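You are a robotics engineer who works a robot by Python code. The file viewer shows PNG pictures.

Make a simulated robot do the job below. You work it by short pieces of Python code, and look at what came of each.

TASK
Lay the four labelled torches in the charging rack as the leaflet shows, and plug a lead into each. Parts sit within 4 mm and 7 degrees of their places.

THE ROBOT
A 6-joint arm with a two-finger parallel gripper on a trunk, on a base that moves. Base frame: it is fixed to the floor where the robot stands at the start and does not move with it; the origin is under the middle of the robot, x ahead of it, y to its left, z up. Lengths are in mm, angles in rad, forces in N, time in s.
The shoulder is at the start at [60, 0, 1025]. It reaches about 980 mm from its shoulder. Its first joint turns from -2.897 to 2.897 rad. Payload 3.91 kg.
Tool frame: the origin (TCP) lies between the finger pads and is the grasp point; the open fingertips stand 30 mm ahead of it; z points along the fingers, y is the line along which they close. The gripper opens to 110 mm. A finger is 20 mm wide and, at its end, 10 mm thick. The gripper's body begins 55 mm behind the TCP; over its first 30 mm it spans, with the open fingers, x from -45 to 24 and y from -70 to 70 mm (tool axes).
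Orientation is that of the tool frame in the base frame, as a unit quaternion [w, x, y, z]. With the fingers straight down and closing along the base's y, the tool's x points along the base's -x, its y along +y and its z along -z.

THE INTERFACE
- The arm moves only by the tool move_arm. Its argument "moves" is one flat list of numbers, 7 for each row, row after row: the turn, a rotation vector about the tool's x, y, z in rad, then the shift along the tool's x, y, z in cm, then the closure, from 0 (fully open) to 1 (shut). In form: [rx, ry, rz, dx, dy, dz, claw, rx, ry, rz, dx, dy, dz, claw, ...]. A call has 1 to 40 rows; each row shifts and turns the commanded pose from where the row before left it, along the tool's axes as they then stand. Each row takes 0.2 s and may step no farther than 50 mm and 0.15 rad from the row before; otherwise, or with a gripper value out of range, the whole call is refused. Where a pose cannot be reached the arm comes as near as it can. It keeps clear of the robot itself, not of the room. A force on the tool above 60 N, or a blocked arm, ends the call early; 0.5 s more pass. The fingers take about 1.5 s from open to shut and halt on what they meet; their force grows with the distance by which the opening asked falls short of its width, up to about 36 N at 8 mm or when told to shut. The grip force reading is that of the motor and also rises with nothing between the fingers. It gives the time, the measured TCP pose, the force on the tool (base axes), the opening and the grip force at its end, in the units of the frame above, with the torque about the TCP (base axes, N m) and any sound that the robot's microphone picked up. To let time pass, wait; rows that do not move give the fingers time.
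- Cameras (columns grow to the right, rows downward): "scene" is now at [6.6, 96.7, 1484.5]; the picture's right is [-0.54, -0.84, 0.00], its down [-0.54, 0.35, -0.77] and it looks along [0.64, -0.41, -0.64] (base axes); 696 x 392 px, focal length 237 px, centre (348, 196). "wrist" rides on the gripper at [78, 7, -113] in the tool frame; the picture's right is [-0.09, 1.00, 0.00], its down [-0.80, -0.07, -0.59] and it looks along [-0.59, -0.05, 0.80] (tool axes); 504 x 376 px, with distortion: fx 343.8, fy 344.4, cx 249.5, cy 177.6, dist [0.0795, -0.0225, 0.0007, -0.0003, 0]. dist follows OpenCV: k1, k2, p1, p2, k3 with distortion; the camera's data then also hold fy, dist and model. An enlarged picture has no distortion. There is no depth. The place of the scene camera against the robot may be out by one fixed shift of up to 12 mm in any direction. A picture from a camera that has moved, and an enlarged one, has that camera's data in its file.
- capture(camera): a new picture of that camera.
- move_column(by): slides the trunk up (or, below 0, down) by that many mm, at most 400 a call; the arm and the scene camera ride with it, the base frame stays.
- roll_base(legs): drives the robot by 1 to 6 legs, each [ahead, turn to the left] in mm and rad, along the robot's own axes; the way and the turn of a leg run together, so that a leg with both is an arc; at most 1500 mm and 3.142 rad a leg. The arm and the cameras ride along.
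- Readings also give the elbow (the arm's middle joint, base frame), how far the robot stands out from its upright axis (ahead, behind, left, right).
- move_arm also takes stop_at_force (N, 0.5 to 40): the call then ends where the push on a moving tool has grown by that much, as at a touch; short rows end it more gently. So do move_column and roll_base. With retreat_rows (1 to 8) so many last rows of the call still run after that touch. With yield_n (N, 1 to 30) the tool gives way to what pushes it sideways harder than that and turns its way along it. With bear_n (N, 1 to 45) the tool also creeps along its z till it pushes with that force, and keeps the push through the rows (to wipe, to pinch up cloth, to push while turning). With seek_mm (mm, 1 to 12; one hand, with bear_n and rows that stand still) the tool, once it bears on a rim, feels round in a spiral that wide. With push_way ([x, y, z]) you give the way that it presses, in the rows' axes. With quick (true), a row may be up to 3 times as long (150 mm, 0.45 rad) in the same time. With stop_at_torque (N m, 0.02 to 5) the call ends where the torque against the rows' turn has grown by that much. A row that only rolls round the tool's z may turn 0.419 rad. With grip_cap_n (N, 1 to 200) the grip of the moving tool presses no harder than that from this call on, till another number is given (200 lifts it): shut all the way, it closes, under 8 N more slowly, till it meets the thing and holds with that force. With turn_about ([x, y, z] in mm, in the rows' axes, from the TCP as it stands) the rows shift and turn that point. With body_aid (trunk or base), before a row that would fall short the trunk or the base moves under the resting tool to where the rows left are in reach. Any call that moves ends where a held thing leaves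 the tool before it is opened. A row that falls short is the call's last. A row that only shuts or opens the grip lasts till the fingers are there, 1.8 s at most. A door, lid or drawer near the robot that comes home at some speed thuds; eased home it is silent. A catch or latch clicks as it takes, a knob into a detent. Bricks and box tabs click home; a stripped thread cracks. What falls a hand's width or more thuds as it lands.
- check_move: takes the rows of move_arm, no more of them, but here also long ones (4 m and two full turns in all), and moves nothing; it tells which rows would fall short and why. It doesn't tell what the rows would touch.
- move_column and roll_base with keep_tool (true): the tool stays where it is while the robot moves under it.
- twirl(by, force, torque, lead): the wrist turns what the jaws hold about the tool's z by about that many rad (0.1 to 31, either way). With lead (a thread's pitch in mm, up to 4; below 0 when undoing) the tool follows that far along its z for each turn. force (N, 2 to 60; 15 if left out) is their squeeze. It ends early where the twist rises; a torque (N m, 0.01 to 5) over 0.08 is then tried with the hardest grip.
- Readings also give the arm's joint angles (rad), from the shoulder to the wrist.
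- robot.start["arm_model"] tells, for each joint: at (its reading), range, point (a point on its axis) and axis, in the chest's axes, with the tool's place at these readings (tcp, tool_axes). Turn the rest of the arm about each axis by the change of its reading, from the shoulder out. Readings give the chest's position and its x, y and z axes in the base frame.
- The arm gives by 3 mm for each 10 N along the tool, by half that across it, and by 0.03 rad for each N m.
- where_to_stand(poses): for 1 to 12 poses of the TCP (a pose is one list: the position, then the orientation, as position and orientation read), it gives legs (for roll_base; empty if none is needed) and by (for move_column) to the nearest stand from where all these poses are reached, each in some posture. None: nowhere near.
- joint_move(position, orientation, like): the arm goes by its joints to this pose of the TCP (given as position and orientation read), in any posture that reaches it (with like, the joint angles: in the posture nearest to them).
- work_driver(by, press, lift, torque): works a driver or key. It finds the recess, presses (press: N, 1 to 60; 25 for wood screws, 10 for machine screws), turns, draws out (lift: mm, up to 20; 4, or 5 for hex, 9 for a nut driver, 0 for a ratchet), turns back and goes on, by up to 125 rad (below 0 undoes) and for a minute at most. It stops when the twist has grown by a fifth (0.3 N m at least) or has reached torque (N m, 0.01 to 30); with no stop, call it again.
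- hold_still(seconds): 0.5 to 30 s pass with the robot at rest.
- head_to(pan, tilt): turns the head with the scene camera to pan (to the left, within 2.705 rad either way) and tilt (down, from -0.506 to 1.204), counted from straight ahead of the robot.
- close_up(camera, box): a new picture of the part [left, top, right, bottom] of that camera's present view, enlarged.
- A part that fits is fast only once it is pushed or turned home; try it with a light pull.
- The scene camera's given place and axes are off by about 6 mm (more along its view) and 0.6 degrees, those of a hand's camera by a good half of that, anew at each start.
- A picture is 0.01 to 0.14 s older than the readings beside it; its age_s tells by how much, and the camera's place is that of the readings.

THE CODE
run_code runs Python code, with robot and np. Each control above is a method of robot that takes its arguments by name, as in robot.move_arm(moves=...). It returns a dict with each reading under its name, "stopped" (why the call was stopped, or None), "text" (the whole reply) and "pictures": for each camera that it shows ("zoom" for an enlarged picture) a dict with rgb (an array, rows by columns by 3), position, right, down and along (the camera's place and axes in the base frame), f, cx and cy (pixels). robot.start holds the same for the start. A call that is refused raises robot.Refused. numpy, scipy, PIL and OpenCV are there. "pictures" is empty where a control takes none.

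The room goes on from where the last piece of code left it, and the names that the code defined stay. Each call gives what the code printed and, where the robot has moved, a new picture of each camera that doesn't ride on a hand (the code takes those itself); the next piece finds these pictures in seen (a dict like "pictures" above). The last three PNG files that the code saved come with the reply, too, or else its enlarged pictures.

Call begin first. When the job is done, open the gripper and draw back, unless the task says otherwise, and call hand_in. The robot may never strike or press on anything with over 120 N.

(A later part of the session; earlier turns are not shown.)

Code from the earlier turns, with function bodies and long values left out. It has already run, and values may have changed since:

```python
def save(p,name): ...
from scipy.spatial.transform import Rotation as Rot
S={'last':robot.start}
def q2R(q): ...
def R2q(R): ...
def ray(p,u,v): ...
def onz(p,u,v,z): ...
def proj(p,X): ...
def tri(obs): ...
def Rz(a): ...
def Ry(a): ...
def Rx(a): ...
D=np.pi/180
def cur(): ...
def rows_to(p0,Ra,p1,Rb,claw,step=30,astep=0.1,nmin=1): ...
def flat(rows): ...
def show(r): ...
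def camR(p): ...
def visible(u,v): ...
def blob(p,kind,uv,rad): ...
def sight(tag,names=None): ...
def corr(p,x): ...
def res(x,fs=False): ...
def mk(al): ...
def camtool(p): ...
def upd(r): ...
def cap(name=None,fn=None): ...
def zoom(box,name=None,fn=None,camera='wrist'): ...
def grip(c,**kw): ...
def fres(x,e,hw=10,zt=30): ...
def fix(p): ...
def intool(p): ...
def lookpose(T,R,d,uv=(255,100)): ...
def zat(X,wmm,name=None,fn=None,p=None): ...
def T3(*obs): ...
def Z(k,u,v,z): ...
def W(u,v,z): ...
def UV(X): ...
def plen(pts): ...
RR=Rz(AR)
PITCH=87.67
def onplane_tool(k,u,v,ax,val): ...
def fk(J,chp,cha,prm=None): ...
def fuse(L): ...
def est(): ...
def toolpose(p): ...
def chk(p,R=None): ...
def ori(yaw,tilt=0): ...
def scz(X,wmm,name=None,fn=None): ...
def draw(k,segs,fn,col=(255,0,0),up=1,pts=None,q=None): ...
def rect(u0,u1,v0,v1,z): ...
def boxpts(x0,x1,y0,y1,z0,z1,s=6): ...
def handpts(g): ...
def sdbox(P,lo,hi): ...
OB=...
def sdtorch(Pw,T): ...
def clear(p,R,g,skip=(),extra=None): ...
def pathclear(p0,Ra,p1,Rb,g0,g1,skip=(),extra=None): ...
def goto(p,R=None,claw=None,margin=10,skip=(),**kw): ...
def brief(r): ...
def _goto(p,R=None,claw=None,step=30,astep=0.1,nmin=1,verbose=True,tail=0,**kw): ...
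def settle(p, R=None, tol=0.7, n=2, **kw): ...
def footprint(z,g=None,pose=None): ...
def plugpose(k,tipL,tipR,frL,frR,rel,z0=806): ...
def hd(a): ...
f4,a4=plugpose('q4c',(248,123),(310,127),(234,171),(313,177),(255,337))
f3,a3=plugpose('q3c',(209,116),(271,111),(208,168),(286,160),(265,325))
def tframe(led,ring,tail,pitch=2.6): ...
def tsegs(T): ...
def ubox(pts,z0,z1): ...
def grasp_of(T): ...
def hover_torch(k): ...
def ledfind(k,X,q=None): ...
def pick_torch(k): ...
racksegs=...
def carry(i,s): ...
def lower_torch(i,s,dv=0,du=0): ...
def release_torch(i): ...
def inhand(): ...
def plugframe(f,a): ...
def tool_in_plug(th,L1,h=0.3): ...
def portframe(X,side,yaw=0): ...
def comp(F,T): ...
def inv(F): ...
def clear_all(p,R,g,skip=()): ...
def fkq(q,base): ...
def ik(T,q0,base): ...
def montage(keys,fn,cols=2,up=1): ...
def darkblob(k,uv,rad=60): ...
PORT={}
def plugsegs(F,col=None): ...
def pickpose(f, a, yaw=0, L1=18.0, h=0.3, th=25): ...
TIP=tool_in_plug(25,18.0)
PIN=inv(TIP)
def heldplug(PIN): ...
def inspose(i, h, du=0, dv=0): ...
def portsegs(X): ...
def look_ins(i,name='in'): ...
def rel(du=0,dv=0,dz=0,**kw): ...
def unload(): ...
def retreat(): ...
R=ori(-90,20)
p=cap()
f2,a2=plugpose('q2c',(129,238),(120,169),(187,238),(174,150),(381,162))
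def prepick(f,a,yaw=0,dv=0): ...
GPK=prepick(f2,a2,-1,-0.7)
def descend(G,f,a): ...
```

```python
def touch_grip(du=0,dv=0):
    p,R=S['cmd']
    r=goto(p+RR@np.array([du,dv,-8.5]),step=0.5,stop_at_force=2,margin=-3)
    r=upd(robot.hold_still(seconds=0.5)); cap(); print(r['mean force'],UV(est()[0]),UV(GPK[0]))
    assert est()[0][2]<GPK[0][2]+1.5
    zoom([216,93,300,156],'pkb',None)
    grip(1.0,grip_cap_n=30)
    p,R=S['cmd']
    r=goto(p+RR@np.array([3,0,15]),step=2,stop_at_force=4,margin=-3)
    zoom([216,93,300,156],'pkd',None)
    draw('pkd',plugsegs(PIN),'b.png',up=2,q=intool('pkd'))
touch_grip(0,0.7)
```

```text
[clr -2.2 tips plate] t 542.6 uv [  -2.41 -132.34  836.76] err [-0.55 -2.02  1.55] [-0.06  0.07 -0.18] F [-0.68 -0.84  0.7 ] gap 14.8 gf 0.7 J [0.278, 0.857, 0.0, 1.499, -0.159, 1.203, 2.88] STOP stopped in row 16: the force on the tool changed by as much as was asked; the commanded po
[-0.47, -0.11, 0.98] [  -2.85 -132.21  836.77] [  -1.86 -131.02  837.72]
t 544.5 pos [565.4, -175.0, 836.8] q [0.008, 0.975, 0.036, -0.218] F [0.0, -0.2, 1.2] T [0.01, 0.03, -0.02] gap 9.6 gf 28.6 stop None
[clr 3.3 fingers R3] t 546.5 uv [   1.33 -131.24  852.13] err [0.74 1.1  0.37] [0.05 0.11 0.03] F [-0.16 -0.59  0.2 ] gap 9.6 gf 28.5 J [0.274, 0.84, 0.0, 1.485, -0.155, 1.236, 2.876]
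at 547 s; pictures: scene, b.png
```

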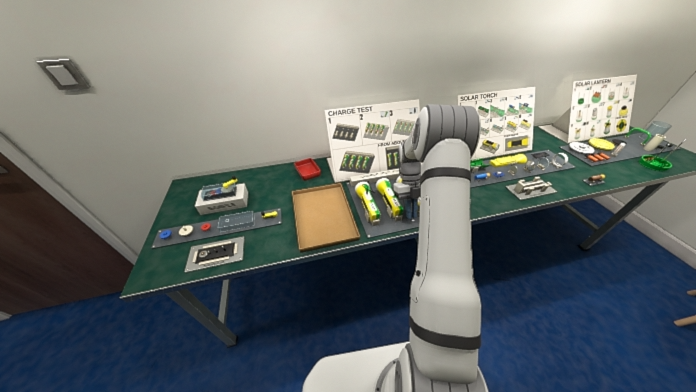

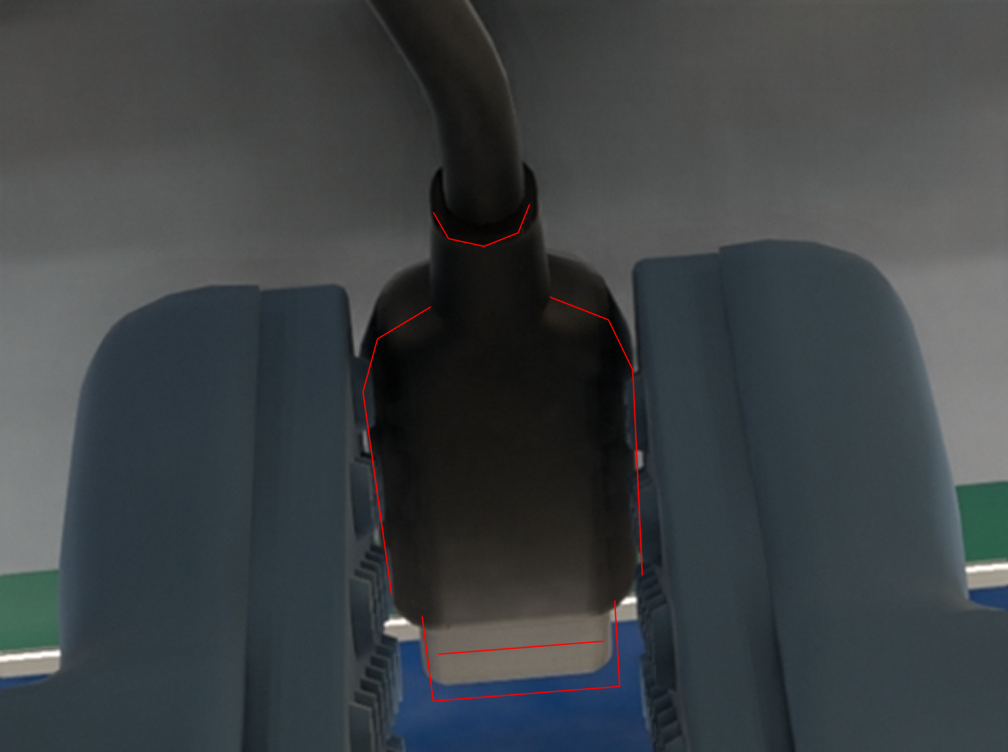

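```python
PIN0=inv(tool_in_plug(25,18.0))
def setpin(da,dy):
    global PIN
    PIN=(PIN0[0]+da*PIN0[1][:,0]+np.array([0,dy,0]),PIN0[1])
setpin(-0.77,-0.22)
def swing(i):
    S['held']=heldplug(PIN)
    p,R=S['cmd']
    goto(p+RR@np.array([6,0,45]),step=5,stop_at_force=4,margin=1)
    goto(p+RR@np.array([25,0,75]),step=6,stop_at_force=4,margin=1)
    tgt=inspose(i,35,-20,-15); c=chk(*tgt); print(c); assert 'every row' in c
    p,R=S['cmd']; rv=Rot.from_matrix(R.T@tgt[1]).as_rotvec()
    mid=((p+tgt[0])/2+[0,0,8],R@Rot.from_rotvec(rv/2).as_matrix())
    r=goto(*mid,step=8,astep=0.08,stop_at_force=5); assert not r['stopped']
    r=goto(*tgt,step=8,astep=0.08,stop_at_force=5); assert not r['stopped']
    goto(*inspose(i,18,0.5,0.7),step=6,stop_at_force=5,margin=3)
    settle(*inspose(i,6,0.5,0.7),step=3,margin=3,tol=0.7,n=2)
    S['held']=None
    cap('i0','b.png')
    return look_ins(i)
F=swing(2)
```

```text
[clr 3.5 fingers R3] t 548.9 uv [   6.98 -132.4   897.34] err [ 0.39 -0.06  0.58] [-0.01  0.13  0.04] F [ 0.28  0.88 -0.1 ] gap 9.6 gf 28.5 J [0.271, 0.784, 0.0, 1.449, -0.15, 1.328, 2.864] 
[clr 12.9 tips R3] t 550.7 uv [  25.09 -130.69  927.35] err [-0.49  1.64  0.59] [-0.    0.13  0.12] F [ 0.15  0.49 -0.3 ] gap 9.6 gf 28.9 J [0.26, 0.784, 0.0, 1.358, -0.143, 1.419, 2.859] 
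every row is in reach
[clr 34.2 tips R3] t 554.0 uv [  59.46 -129.55  934.  ] err [0.21 1.65 0.35] [-0.36  0.07 -0.06] F [ 0.5  -0.05  0.3 ] gap 9.6 gf 29.2 J [0.429, 0.747, 0.0, 1.417, 0.447, 1.244, 1.703] 
[clr 30.1 held R2] t 557.2 uv [  92.8  -128.73  925.98] err [-0.11  1.33  1.43] [ 0.13 -0.02  0.2 ] F [-0.09 -1.   -0.1 ] gap 9.6 gf 28.6 J [0.513, 1.1, 0.0, 1.019, 0.867, 1.798, 0.801] 
[clr 17.5 held R2] t 559.0 uv [ 113.64 -112.58  908.54] err [0.23 1.78 0.99] [ 0.11 -0.02  0.06] F [-0.24 -0.38  0.4 ] gap 9.6 gf 28.2 J [0.478, 1.15, 0.0, 0.962, 0.892, 1.777, 0.826] 
[clr 5.5 held R2] t 560.1 uv [ 113.47 -112.77  896.06] err [0.07 1.6  0.51] [0.02 0.03 0.14] F [ 0.   0.  -0.5] gap 9.6 gf 28.7 J [0.478, 1.171, 0.0, 0.955, 0.888, 1.768, 0.815] 
t 560.7 uv [ 114.56 -114.54  895.87] err [ 1.16 -0.17  0.32] [-0.   -0.03 -0.02] F [-0.43 -0.26  0.2 ] gap 9.6 gf 28.5 J [0.48, 1.173, 0.0, 0.949, 0.888, 1.77, 0.817] 
t 561.1 uv [ 111.33 -114.71  895.47] err [-2.08 -0.35 -0.08] [0.13 0.01 0.05] F [ 0.25  0.48 -0.1 ] gap 9.6 gf 28.7 J [0.482, 1.169, 0.0, 0.962, 0.887, 1.768, 0.81] 
tip [111.22 -85.56 867.91] port [112.69 -86.55 862.  ] axis [-0.  0. -1.]
at 561 s; pictures: scene, b.png, a.png
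```

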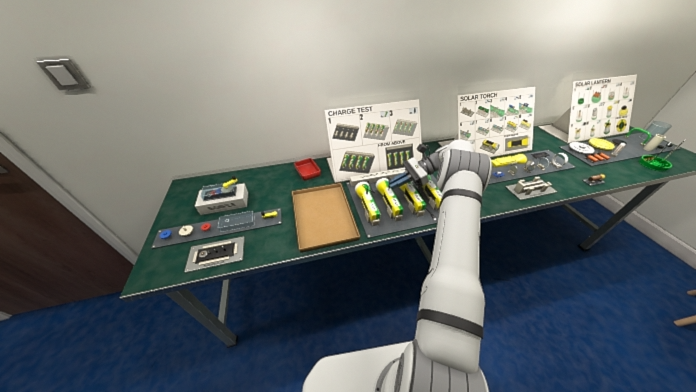

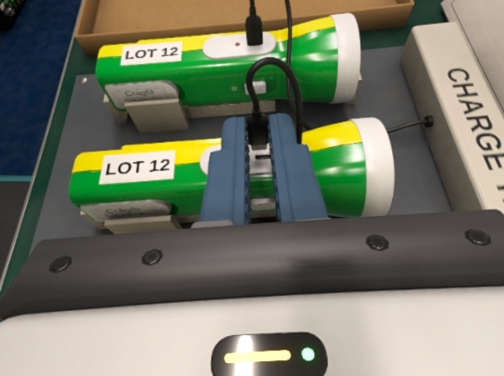

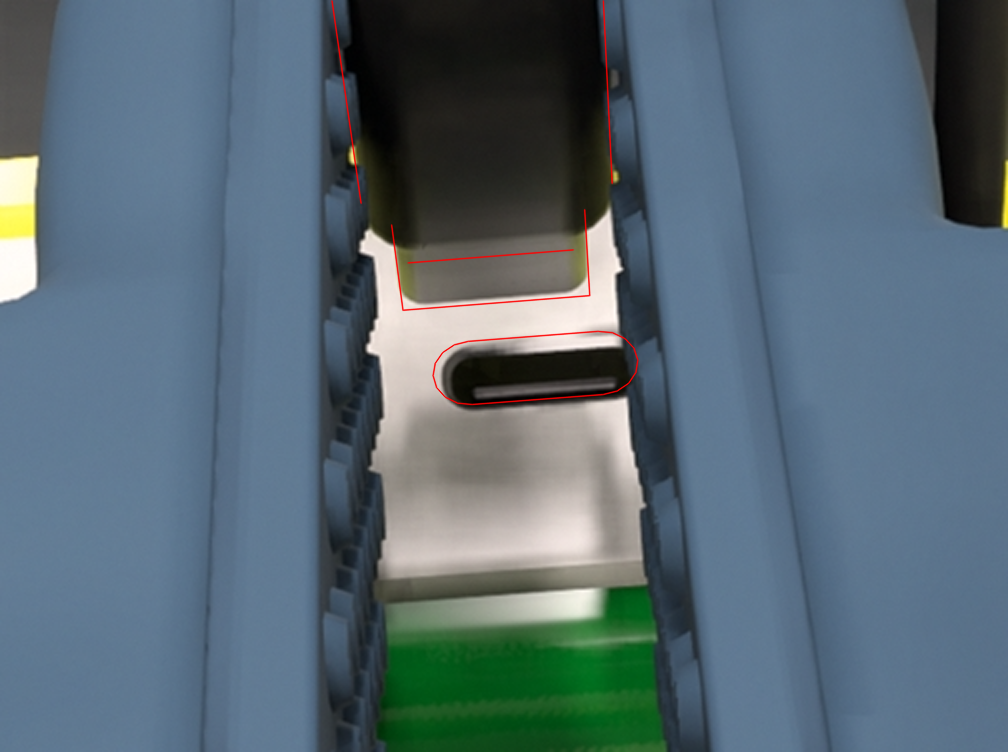

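```python
rel(1.5,-0.9,-4.0,stop_at_force=2.5,tail=1)
F=look_ins(2)
```

```text
[clr 6.1 tips R2] t 562.7 uv [ 113.28 -115.33  892.2 ] err [-1.62 -0.07  0.65] [ 0.07 -0.    0.  ] F [0.04 0.4  0.3 ] gap 9.6 gf 28.5 J [0.482, 1.18, 0.0, 0.948, 0.887, 1.77, 0.812] 
tip [112.93 -86.33 864.64] port [112.69 -86.55 862.  ] axis [ 0.  0. -1.]
at 563 s; pictures: scene, a.png
```

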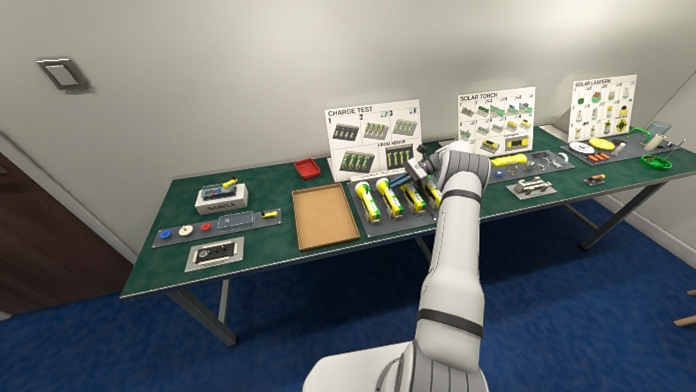

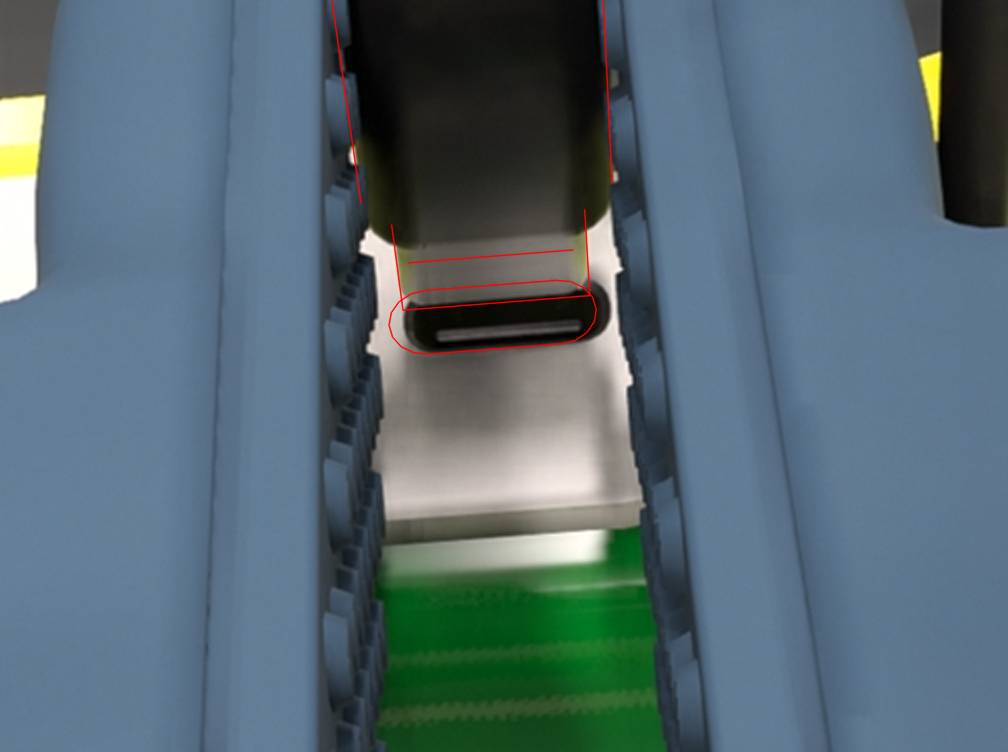

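```python
rel(0.4,-0.2,-1.2,stop_at_force=2.5,tail=1,step=0.5)
r=rel(0,0,-5.0,stop_at_force=2.5,step=0.4,margin=-6)
r=upd(robot.hold_still(seconds=0.6)); print('F',RR.T@np.array(r['mean force']))
F=look_ins(2)
```

```text
[clr 4.9 tips R2] t 563.7 uv [ 114.33 -116.14  889.93] err [-0.97 -0.67 -0.42] [0.16 0.05 0.1 ] F [-0.02  0.81  0.8 ] gap 9.6 gf 28.7 J [0.482, 1.189, 0.0, 0.935, 0.887, 1.773, 0.815] 
[clr -0.0 tips R2] t 565.9 uv [ 114.47 -115.97  887.97] err [-0.83 -0.51  2.62] [0.17 0.07 0.11] F [-0.13 -0.29  1.  ] gap 9.6 gf 27.9 J [0.482, 1.189, 0.0, 0.941, 0.887, 1.77, 0.812] STOP stopped in row 8: the force on the tool changed by as much as was asked; the commanded pos
F [-0.08  0.06  0.89]
tip [113.73 -86.62 860.64] port [112.69 -86.55 862.  ] axis [-0.  0. -1.]
at 566 s; pictures: scene, a.png
```

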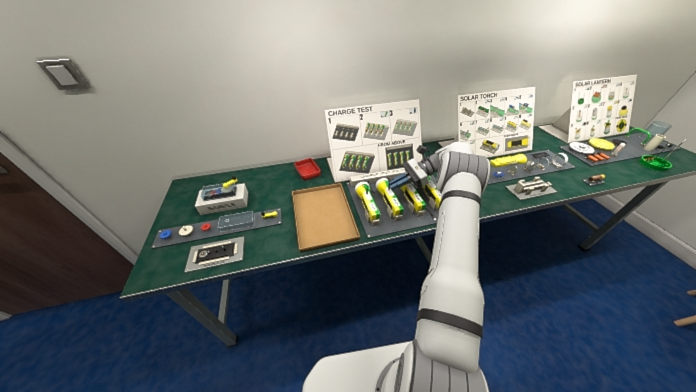

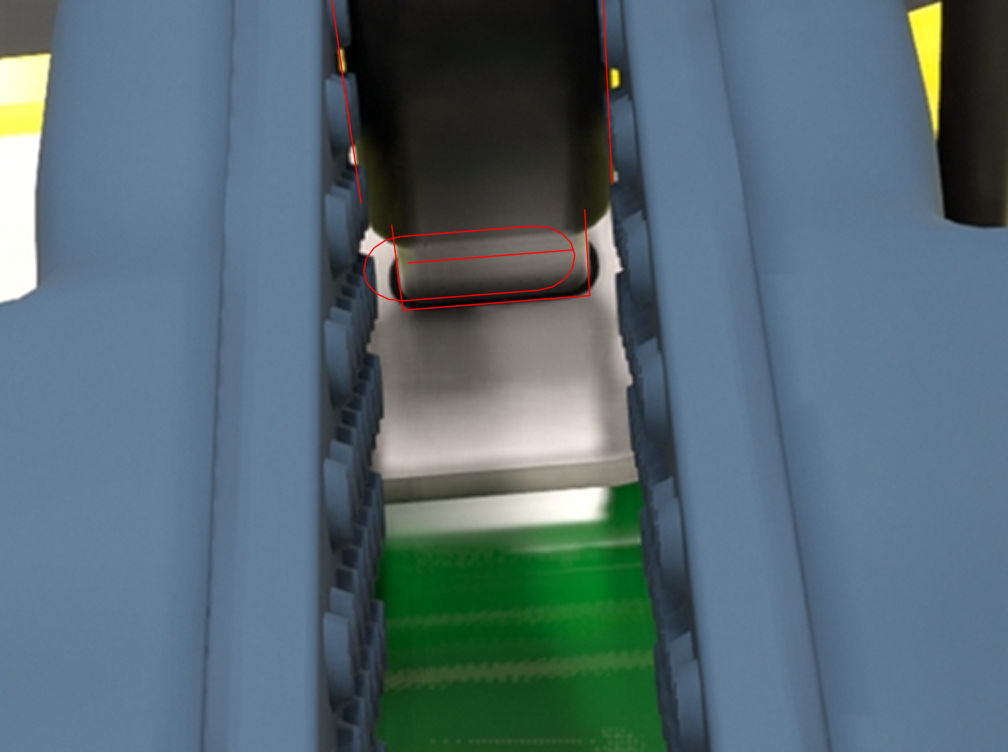

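```python
def heard(r): return [l for l in r['text'].split('\n') if 'heard' in l]
z0=est()[0][2]
r=rel(0,0,-5.0,stop_at_force=7,step=0.4,margin=-9); print(heard(r))
r=upd(robot.hold_still(seconds=0.6)); print('F',RR.T@np.array(r['mean force']),RR.T@np.array(r['ft_torque']))
F=look_ins(2); print(z0-est()[0][2])
```

```text
[clr -2.1 tips R2] t 569.8 uv [ 113.48 -115.42  887.36] err [-0.99  0.55  4.39] [-0.44 -0.04 -0.1 ] F [0.42 0.16 1.4 ] gap 9.6 gf 28.6 J [0.482, 1.185, 0.0, 0.946, 0.883, 1.763, 0.81] STOP stopped in row 13: the force on the tool changed by as much as was asked; the commanded po
[]
F [-0.09 -0.02  0.67] [0.02 0.01 0.  ]
tip [113.56 -86.54 859.4 ] port [112.69 -86.55 862.  ] axis [-0. -0. -1.]
1.0501563165379366
at 570 s; pictures: scene, a.png
```

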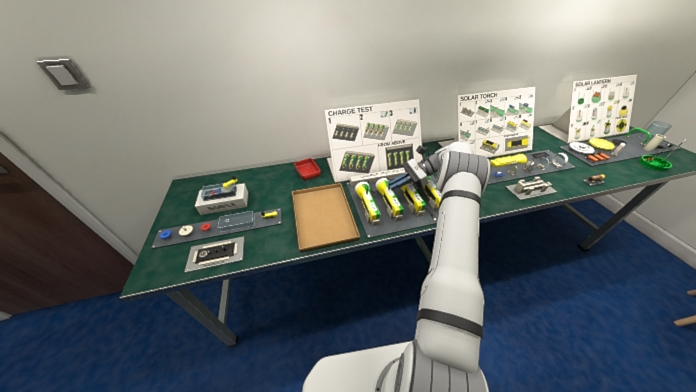

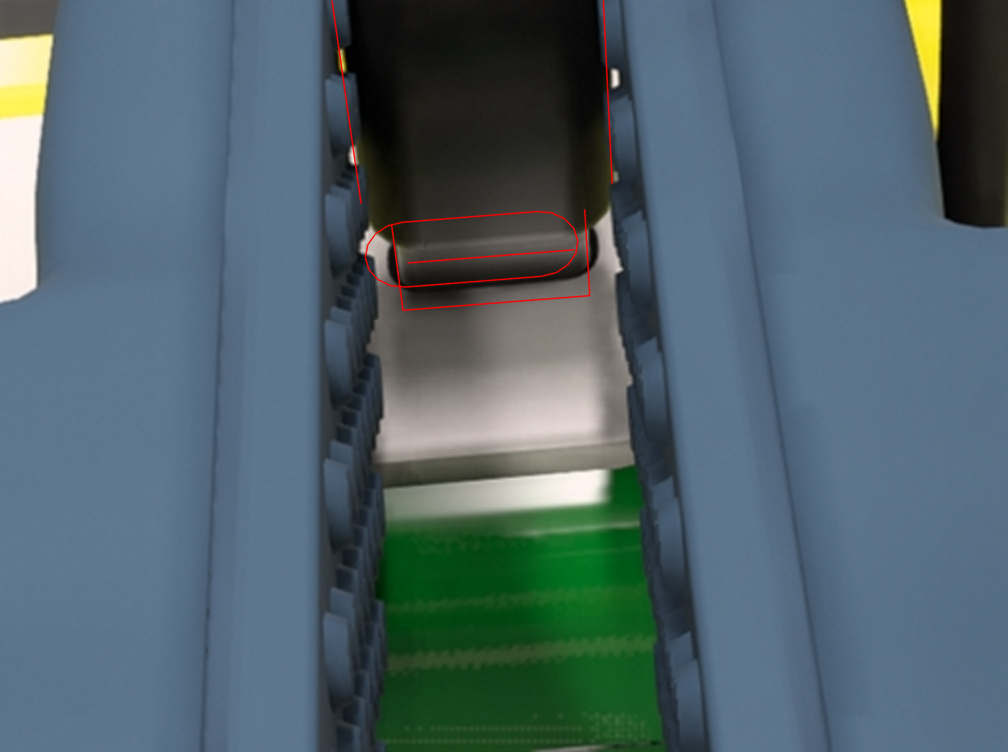

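```python
def press(dz=-11.0,lim=14):
    r=rel(0,0.2,dz,stop_at_force=lim,step=0.5,margin=-12,tail=2); print(heard(r))
    r=upd(robot.hold_still(seconds=0.6)); Fm=RR.T@np.array(r['mean force']); Tq=RR.T@np.array(r['ft_torque']); print('F',Fm,'T',Tq,heard(r))
press()
F=look_ins(2)
```

```text
[clr -8.6 tips R2] t 575.6 uv [ 112.23 -115.36  882.12] err [-1.25 -0.14  5.76] [ 0.73 -0.19  0.05] F [-0.26 -1.27 13.87] gap 9.6 gf 28.2 J [0.483, 1.203, 0.0, 0.934, 0.89, 1.768, 0.805] 
['heard: snap']
F [ 0.08 -1.56 13.92] T [0.32 0.04 0.04] []
tip [112.5  -86.21 855.27] port [112.69 -86.55 862.  ] axis [ 0.    0.01 -1.  ]
at 576 s; pictures: scene, a.png
```

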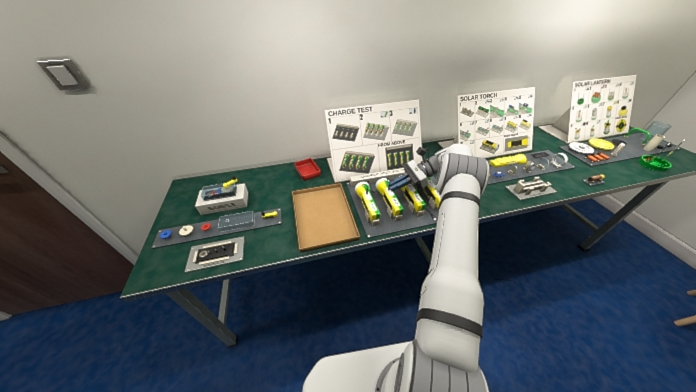

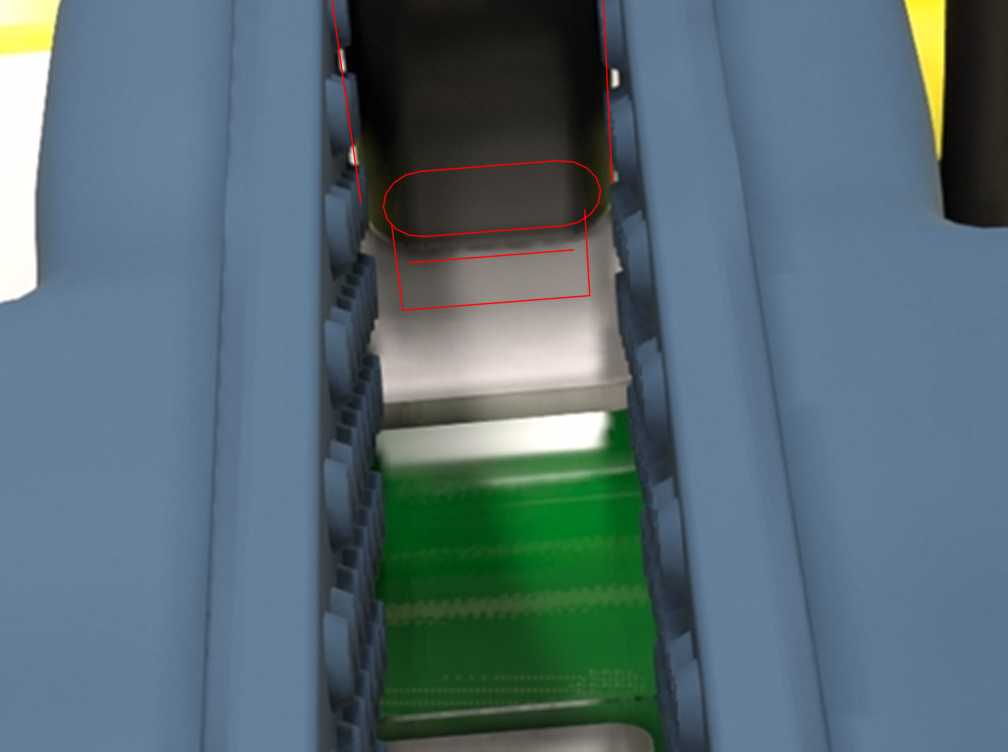

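```python
def regrip_press():
    unload()
    grip(0.86)
    zoom([218,125,302,188],'s0')
    rel(0,1.0,3.0,margin=-12,tail=1)
    grip(1.0,grip_cap_n=30)
    zoom([218,125,302,188],'s1')
    press(-7.0,13)
    zoom([218,125,302,188],'s2')
    unload()
    grip(0.8)
    zoom([218,125,302,188],'s3')
    montage(['s0','s1','s2','s3'],'a.png')
regrip_press()
```

```text
F [ 0.23 -1.38 13.89]
F [-0.82 -1.68  5.15]
F [ 0.5  -0.35  1.04]
t 580.6 pos [680.1, -147.4, 882.8] q [-0.396, 0.569, 0.624, 0.361] F [-0.2, -0.6, 1.5] T [-0.01, -0.01, -0.03] gap 15.2 gf 0.1 stop None
[clr -2.1 tips R2] t 581.7 uv [ 113.48 -113.52  885.32] err [-0.    0.7   0.25] [ 0.   -0.03 -0.11] F [-0.31 -0.07  0.7 ] gap 15.2 gf 0.1 J [0.48, 1.183, 0.0, 0.956, 0.883, 1.754, 0.805] 
t 583.0 pos [679.4, -145.4, 885.9] q [-0.396, 0.569, 0.624, 0.36] F [0.2, -0.5, -0.1] T [-0.04, -0.02, -0.03] gap 9.9 gf 28.6 stop None
[clr -7.3 tips R2] t 586.6 uv [ 113.24 -114.41  884.44] err [-0.24 -0.39  6.38] [ 0.67 -0.25  0.07] F [ 0.28  0.48 11.46] gap 9.9 gf 28.7 J [0.482, 1.196, 0.0, 0.942, 0.892, 1.765, 0.803] 
[]
F [ 0.1   0.46 11.66] T [ 0.31 -0.02 -0.04] []
F [-0.05  0.26 11.25]
F [-0.66  0.58  5.02]
F [-0.27 -0.37  0.67]
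t 591.4 pos [679.9, -147.2, 884.6] q [-0.396, 0.569, 0.624, 0.361] F [0.3, 0.3, 1.0] T [0.01, 0.02, -0.01] gap 21.7 gf 0.0 stop None
at 591 s; pictures: scene, a.png
```

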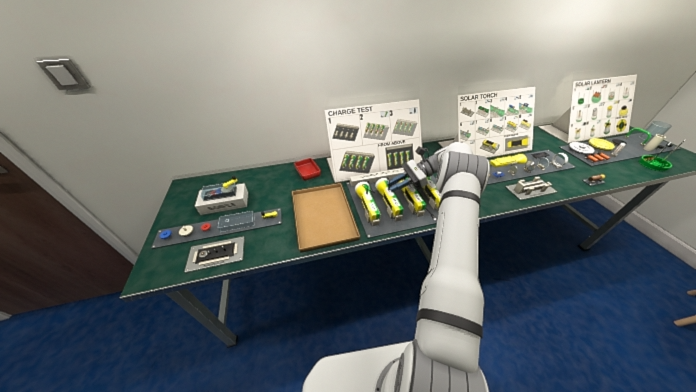

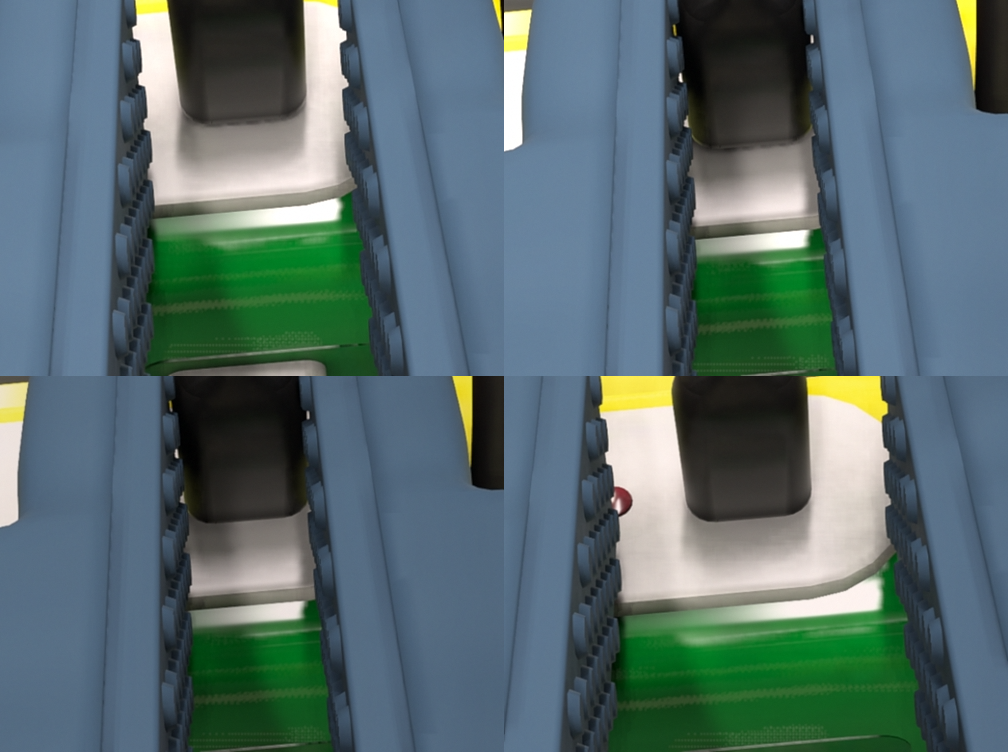

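```python
retreat()
p=cap('i1'); zat(PORT[2]+[0,0,8],45,'i2a','a.png',p)
OB['plug2']=((102,-12-PITCH,860),(150,22-PITCH,930))
goto(W(60,-200,1000),ori(-90,30))
goto([470,-150,1120],ori(-60,0))
base=(70,-130,0,1025)
for i,(f,a) in [(2,(f3,a3)),(3,(f4,a4))]:
    q,e=ik(comp(plugframe(f,a),TIP),[0,0.8,1.3,0,1.4,2.9],base)
    q2,e2=ik(comp(portframe(W(112.6,-i*PITCH,900),-1),TIP),[0.3,0.6,1.3,1.3,1.4,1.3],base)
    print('  ',i+1,q,round(e,1),q2,round(e2,1))
ang=np.arctan2(-130,70)
r=upd(robot.roll_base(legs=[[0,float(ang)],[float(np.hypot(70,130)),0],[0,float(-ang)]])); print(r['text'])
S['cmd']=est()
```

```text
[clr 7.9 tips R2] t 592.7 uv [ 113.69 -124.2   891.  ] err [ 0.45  1.11 -4.81] [-0.67  0.25 -0.06] F [1.16 0.59 0.2 ] gap 21.7 gf 0.0 J [0.492, 1.197, 0.0, 0.911, 0.88, 1.784, 0.822] 
[clr 14.7 tips R2] t 595.2 uv [ 112.56 -167.4   912.85] err [-0.65  1.56 -6.94] [-0.62  0.3  -0.14] F [-0.65  0.56  0.2 ] gap 21.7 gf 0.1 J [0.541, 1.26, 0.0, 0.716, 0.88, 1.902, 0.901] 
[clr 34.2 tips R3] t 597.0 uv [  60.59 -200.8  1000.41] err [ 0.59 -0.8   0.41] [ 0.12 -0.13  0.1 ] F [-0.62 -0.14  0.  ] gap 21.7 gf 0.0 J [0.527, 0.81, 0.0, 1.119, 0.422, 1.539, 0.864] 
[clr 93.8 tips plug2] t 599.0 uv [ -96.52  -98.73 1119.39] err [-1.16 -1.1  -0.61] [ 0.09 -0.16  0.15] F [ 0.07 -0.31  0.4 ] gap 21.7 gf 0.1 J [0.354, 0.094, 0.0, 1.834, 0.003, 1.21, 0.595] 
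   3 [ 0.22  0.73  1.78 -0.17  1.05  2.9 ] 0.0 [0.47 0.94 1.37 0.88 1.64 0.68] 0.0
   4 [ 0.4   0.8   1.62 -0.15  1.14  2.91] 0.0 [0.58 1.06 1.11 0.82 1.8  0.73] 0.0
t: 606.5
position: [535.6, -297.3, 1119.9]
orientation: [0.001, 0.468, 0.884, 0.002]
ft_force: [0.2, -0.5, -0.3]
ft_torque: [-0.01, -0.02, 0.02]
finger_gap: 21.7
grip_force: 0.2
joint angles: [0.353, 0.096, 0.0, 1.833, 0.002, 1.211, 0.599]
elbow: [201.6, -164.0, 1419.9]
trunk travel left (down, up): [-450.0, 160.0]
robot x, y, heading: [70.7, -139.6, -0.019]
stands out: [529.0, 260.0, 263.0, 263.0]
chest position: [69.3, -137.7, 1024.1]
chest axes: [[0.9998, -0.02, -0.0002], [0.02, 0.9998, 0.0002], [0.0002, -0.0002, 1.0]]
head pan, tilt: [-0.152, 0.749]
stops so far: 1, the hardest at 74 N
at 606 s; pictures: scene, a.png
```

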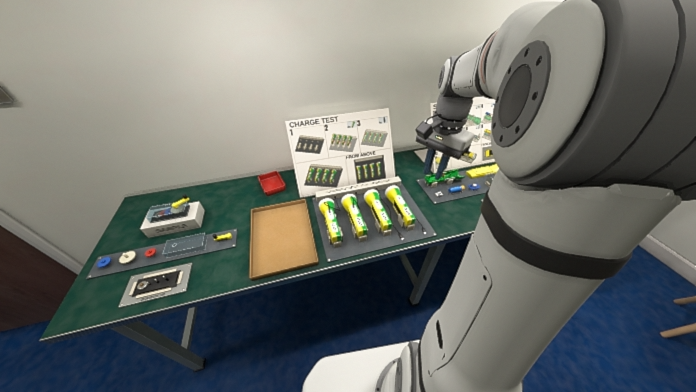

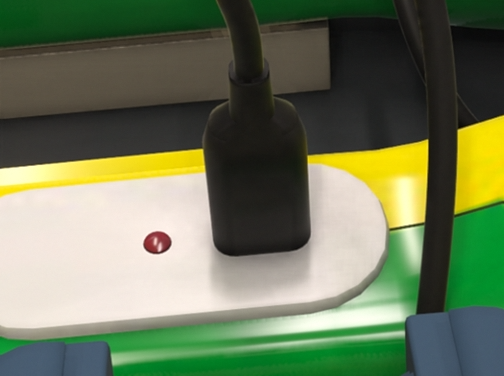

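```python
def _goto(p,R=None,claw=None,step=30,astep=0.1,nmin=1,verbose=True,tail=0,**kw):
    p0,Ra=S['cmd']; p=np.array(p,float)
    if R is None: R=Ra
    if claw is None: claw=S['claw']
    S['claw']=claw
    rows=rows_to(p0,Ra,p,R,claw,step,astep,nmin)+[[0,0,0,0,0,0,claw]]*tail
    for i in range(0,len(rows),40):
        r=upd(robot.move_arm(moves=flat(rows[i:i+40]),**kw))
        if r['stopped']: break
    pe,Re=est()
    S['cmd']=(pe,Re) if (r['stopped'] or (np.linalg.norm(pe-p)>6 and np.linalg.norm(r['ft_force'])<3)) else (p,R)
    if verbose:
        print('t',r['t'],'uv',UV(pe),'err',RR.T@(pe-p),RR.T@Rot.from_matrix(Re@R.T).as_rotvec()/D,'F',RR.T@np.array(r.get('mean force',r['ft_force'])),'gap',r['finger_gap'],'gf',r['grip_force'],'J',r['joint angles'],'STOP '+brief(r) if r['stopped'] else '')
    if r['stopped'] and 'stop_at_force' not in kw: raise RuntimeError(r['text'])
    return r
grip(0.3)
for tag,R in (('A',ori(0,22)),('B',ori(-90,0))):
    for i in (3,4):
        X=W(110,-(i-1)*PITCH,862)
        goto(lookpose(X,R,240),R)
        p=cap(); zat(X,45,'port%d%s'%(i,tag),None,p)
    if tag=='A':
        goto(lookpose(W(30,-220,830),R,290),R); p=cap(); zat(W(25,-220,830),170,'reg',None,p); draw('reg',racksegs+plugsegs(plugframe(f3,a3)),'b.png',up=2)
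for i in (3,4):
    X0=W(112.6,-(i-1)*PITCH,862)
    ca,ra=darkblob('port%dA'%i,proj(fix('port%dA'%i),X0)); cb,rb=darkblob('port%dB'%i,proj(fix('port%dB'%i),X0))
    X,e=T3(('port%dA'%i,*ca),('port%dB'%i,*cb)); print(i,UV(X),e,UV(Z('port%dA'%i,*ca,862))); PORT[i]=X
montage(['port3A','port4A','port3B','port4B'],'a.png')
```

```text
t 608.1 pos [536.0, -297.1, 1119.9] q [0.001, 0.468, 0.884, 0.002] F [-0.6, 0.4, 0.4] T [-0.03, 0.01, 0.0] gap 77.4 gf 0.1 stop None
[clr 25.2 tips plug2] t 611.0 uv [ 134.36 -174.12  961.89] err [-0.7  -0.06 -0.39] [0.23 0.37 0.11] F [ 0.23  0.28 -0.5 ] gap 77.4 gf 0.0 J [0.07, 0.78, 0.0, 1.25, -0.068, 1.497, -0.169] 
[clr 31.5 tips plug2] t 612.0 uv [ 133.48 -261.79  962.48] err [-1.57 -0.06  0.2 ] [ 0.31  0.09 -0.  ] F [-0.13  0.72  0.  ] gap 77.4 gf 0.1 J [0.199, 0.836, 0.0, 1.141, -0.112, 1.534, -0.29] 
[clr 71.2 tips R3] t 613.3 uv [  51.02 -216.73  980.02] err [-2.42  1.28 -0.23] [ 0.03 -0.08  0.06] F [ 0.23  0.28 -0.2 ] gap 77.4 gf 0.1 J [0.169, 0.583, 0.0, 1.555, -0.106, 1.374, -0.243] 
[clr 45.7 tips plug2] t 617.1 uv [ 110.8  -161.84  964.17] err [-0.48 -0.84 -0.2 ] [ 0.08 -0.22 -0.01] F [-0.33 -0.27  0.1 ] gap 77.4 gf 0.3 J [0.08, 0.517, 0.0, 1.674, 0.002, 0.948, 1.377] 
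[clr 57.8 tips plug2] t 618.1 uv [ 109.42 -249.09  964.93] err [-1.86 -0.42  0.56] [ 0.25 -0.19  0.05] F [-0.47  0.35  0.9 ] gap 77.4 gf 0.0 J [0.232, 0.567, 0.0, 1.585, 0.005, 0.988, 1.22] 
3 [ 113.43 -176.59  862.11] [0.52 0.52] [ 112.92 -176.55  862.  ]
4 [ 113.25 -263.47  861.57] [0.07 0.07] [ 113.31 -263.47  862.  ]
at 618 s; pictures: scene, b.png, a.png
```

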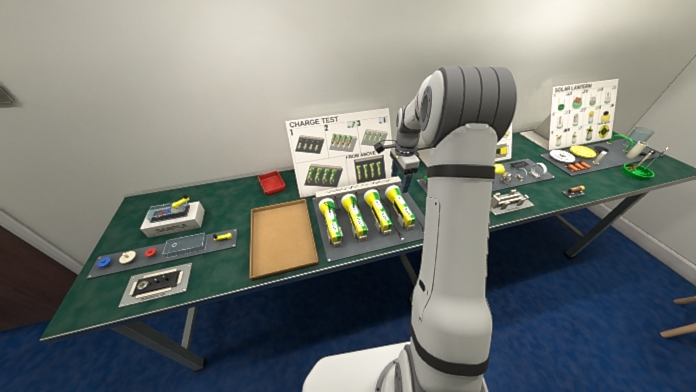

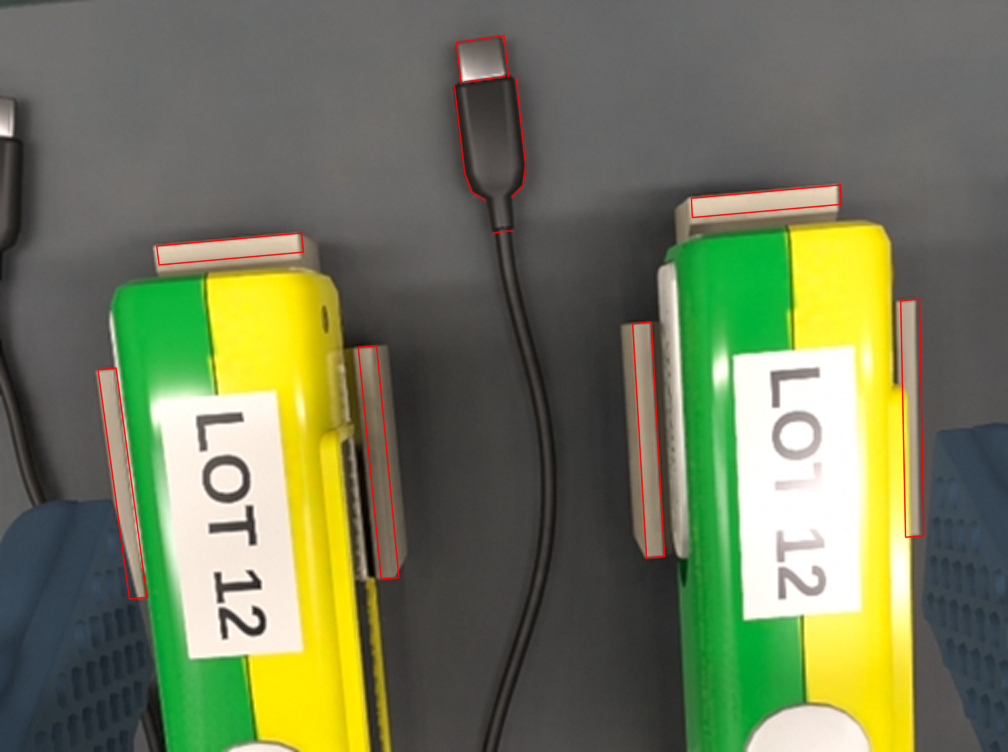

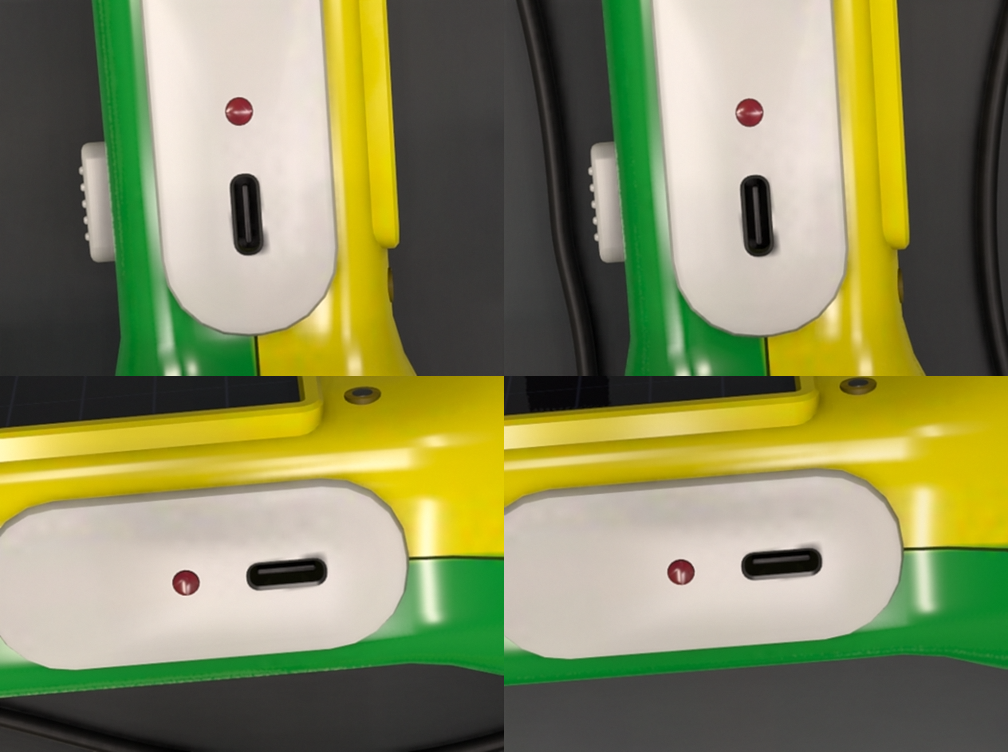

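```python
for i in (3,4): PORT[i][2]=862
setpin(0,0)
goto(W(20,-220,960),ori(-110,0))
GPK=prepick(f3,a3,-0.5,-0.4)
```

```text
[clr 66.6 tips R4] t 619.4 uv [  19.47 -220.69  959.64] err [-0.53 -0.69 -0.36] [-0.02 -0.28 -0.05] F [ 0.31 -1.03  0.5 ] gap 77.4 gf 0.0 J [0.239, 0.37, 0.0, 1.93, 0.002, 0.838, 1.566] 
[  -1.8  -219.46  837.72] {'body': '14.9 R3', 'box': '45.0 R4', 'cam': '31.7 R4', 'wrist': '64.6 R4', 'tips': '7.0 R4', 'fingers': '1.4 R4'}
[clr 57.2 tips R4] t 620.9 uv [  -1.88 -219.73  949.1 ] err [-0.08 -0.27 -0.62] [-0.12 -0.2   0.05] F [ 0.26 -0.43  0.9 ] gap 25.9 gf 0.1 J [0.253, 0.346, 0.0, 2.005, 0.0, 0.787, 1.988] 
t 621.9 pos [574.6, -261.9, 949.3] q [0.002, 0.905, 0.426, 0.001] F [0.5, -0.1, 0.2] T [0.0, -0.01, 0.02] gap 15.6 gf 0.0 stop None
[clr 32.4 tips R3] t 624.5 uv [  -1.36 -218.87  921.46] err [ 0.44  0.59 -1.26] [-0.17 -0.12 -0.11] F [-0.87  0.38  0.4 ] gap 15.6 gf 0.1 J [0.195, 0.581, 0.0, 1.758, -0.134, 1.223, 2.916] 
[clr 9.1 tips R4] t 626.0 uv [  -2.73 -219.27  879.18] err [-0.94  0.19 -0.54] [-0.09 -0.06 -0.17] F [0.04 0.4  0.7 ] gap 15.6 gf 0.2 J [0.195, 0.649, 0.0, 1.778, -0.14, 1.136, 2.929] 
t 626.5 uv [  -1.75 -219.42  879.83] err [0.04 0.04 0.12] [-0.17 -0.19 -0.11] F [ 0.18 -0.22  0.7 ] gap 15.6 gf 0.1 J [0.195, 0.649, 0.0, 1.773, -0.14, 1.138, 2.929] 
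t 627.0 uv [  -0.86 -217.84  879.96] err [0.94 1.63 0.24] [-0.07 -0.12  0.33] F [-1.08 -0.8  -0.2 ] gap 15.6 gf 0.0 J [0.192, 0.649, 0.0, 1.775, -0.141, 1.138, 2.925] 
[  -1.59 -217.94  879.97]
at 627 s; pictures: scene, b.png, a.png
```

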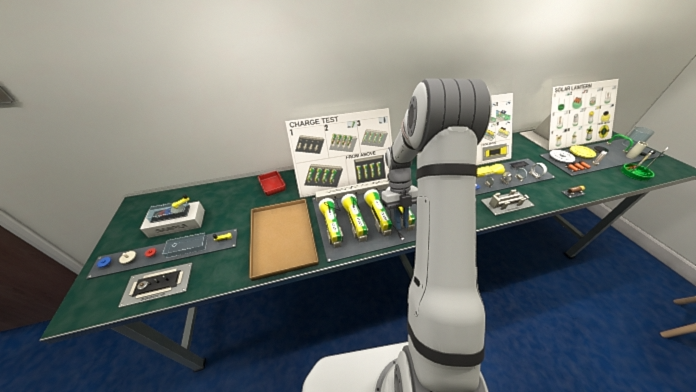

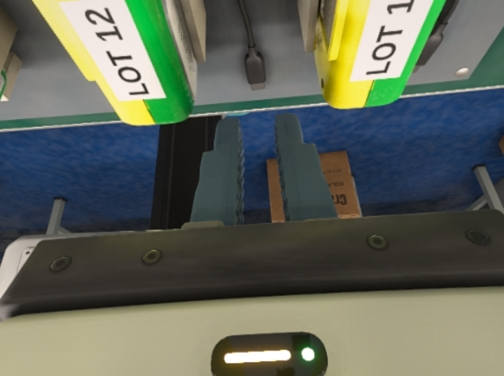

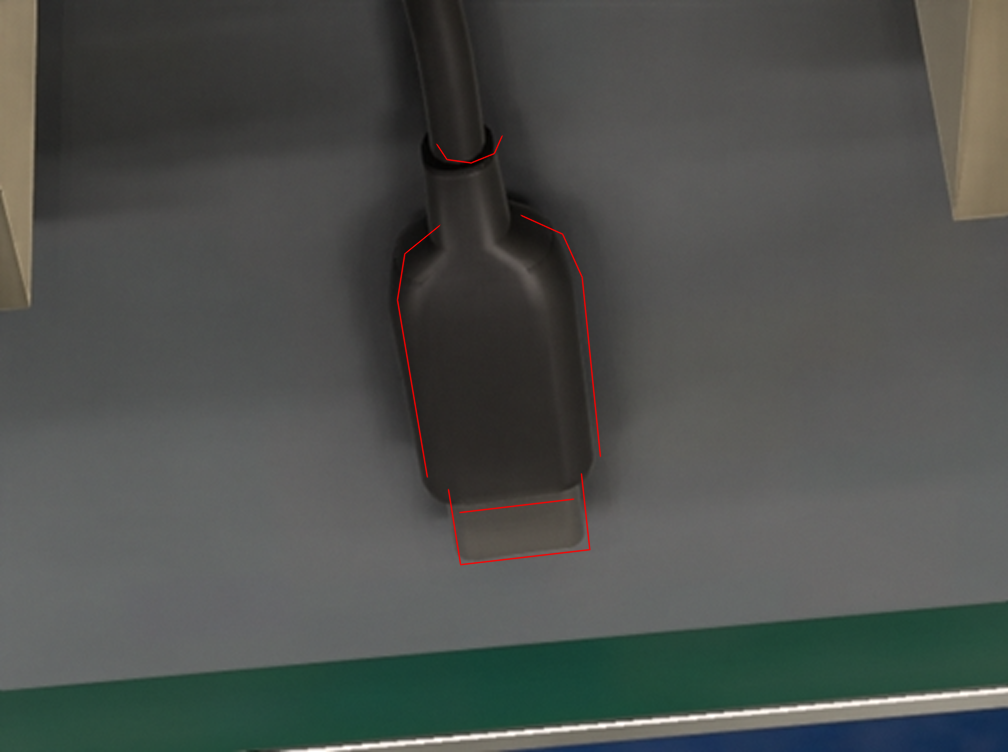

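```python
GPK=(GPK[0]+RR@np.array([0.4,-0.8,0]),GPK[1])
descend(GPK,f3,a3)
```

```text
Traceback (most recent call last):
  File "code105", line 3, in <module>
    descend(GPK,f3,a3)
    ~~~~~~~^^^^^^^^^^^
  File "code94", line 3, in descend
    r=goto(G[0]+[0,0,6],G[1],step=2.5,stop_at_force=3,margin=0.3,tail=1)
  File "code44", line 58, in goto
    if b[0]<margin and b[0]<st[0]-0.3: raise RuntimeError('clearance %s'%str(b))
                                       ^^^^^^^^^^^^^^^^^^^^^^^^^^^^^^^^^^^^^^^^^
RuntimeError: clearance (np.float64(0.281836115775306), 'fingers', 'R4')
at 627 s; pictures: none, as the robot has not moved
```

```python
GPK=(GPK[0]+RR@np.array([0,0.8,0]),GPK[1])
p,R=S['cmd']; S['cmd']=(p+RR@np.array([0,0.8,0]),R)
descend(GPK,f3,a3)
```

```text
[clr 1.1 fingers R4] t 630.5 uv [  -1.43 -219.9   842.15] err [-0.03 -0.43 -1.56] [-0.07 -0.14  0.35] F [ 0.19 -0.12  0.5 ] gap 15.6 gf 0.2 J [0.195, 0.716, 0.0, 1.78, -0.148, 1.066, 2.934] 
[  -1.83 -220.    842.6 ] [  -1.4  -219.46  837.72]
at 631 s; pictures: scene, a.png
```

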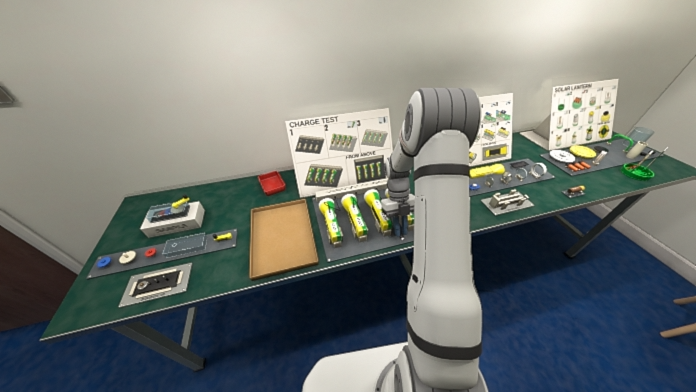

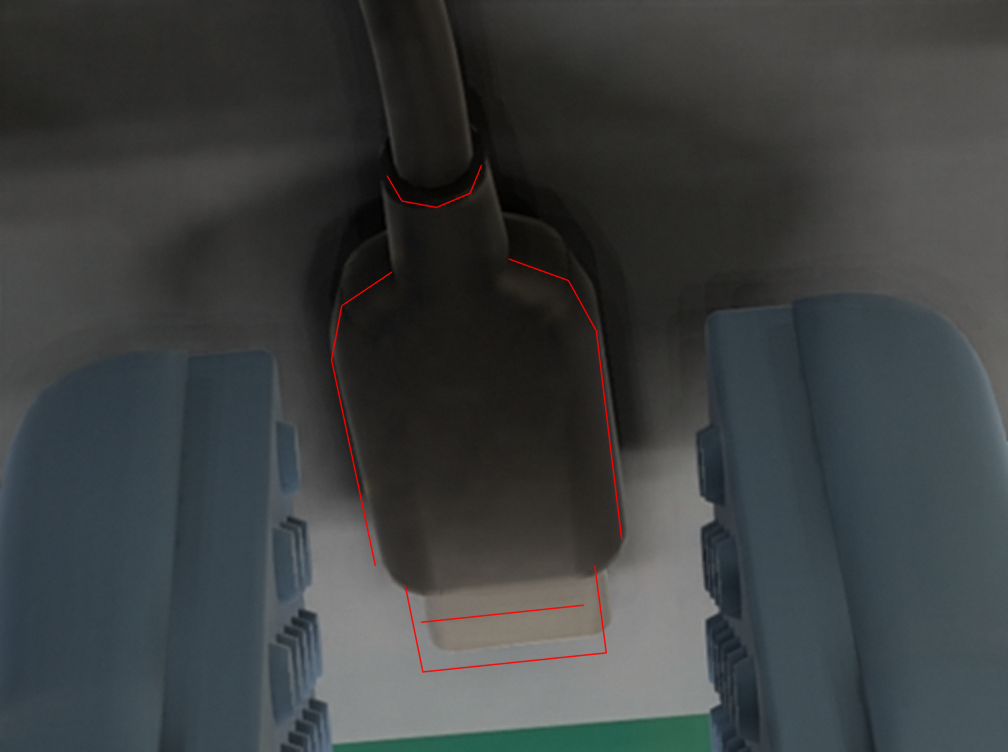

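```python
touch_grip(1.1,0.8)
```

```text
[clr -2.2 tips plate] t 634.0 uv [  -0.56 -220.04  836.57] err [-0.27 -1.37  1.36] [-0.05 -0.09  0.35] F [-0.72 -0.13  0.6 ] gap 15.6 gf 0.0 J [0.194, 0.73, 0.0, 1.775, -0.148, 1.059, 2.936] STOP stopped in row 15: the force on the tool changed by as much as was asked; the commanded po
[-0.54, -0.04, 0.24] [  -1.13 -219.92  836.95] [  -1.4  -219.46  837.72]
t 635.8 pos [575.8, -263.0, 837.8] q [0.011, 0.975, 0.045, -0.215] F [0.7, 0.3, 1.5] T [0.04, -0.01, 0.01] gap 9.5 gf 28.8 stop None
[clr 3.7 fingers R4] t 637.8 uv [   2.99 -219.67  851.43] err [ 0.56  0.37 -0.14] [-0.03  0.13  0.12] F [ 0.11  0.09 -0.9 ] gap 9.5 gf 29.1 J [0.192, 0.707, 0.0, 1.763, -0.145, 1.094, 2.93]
at 638 s; pictures: scene, b.png
```

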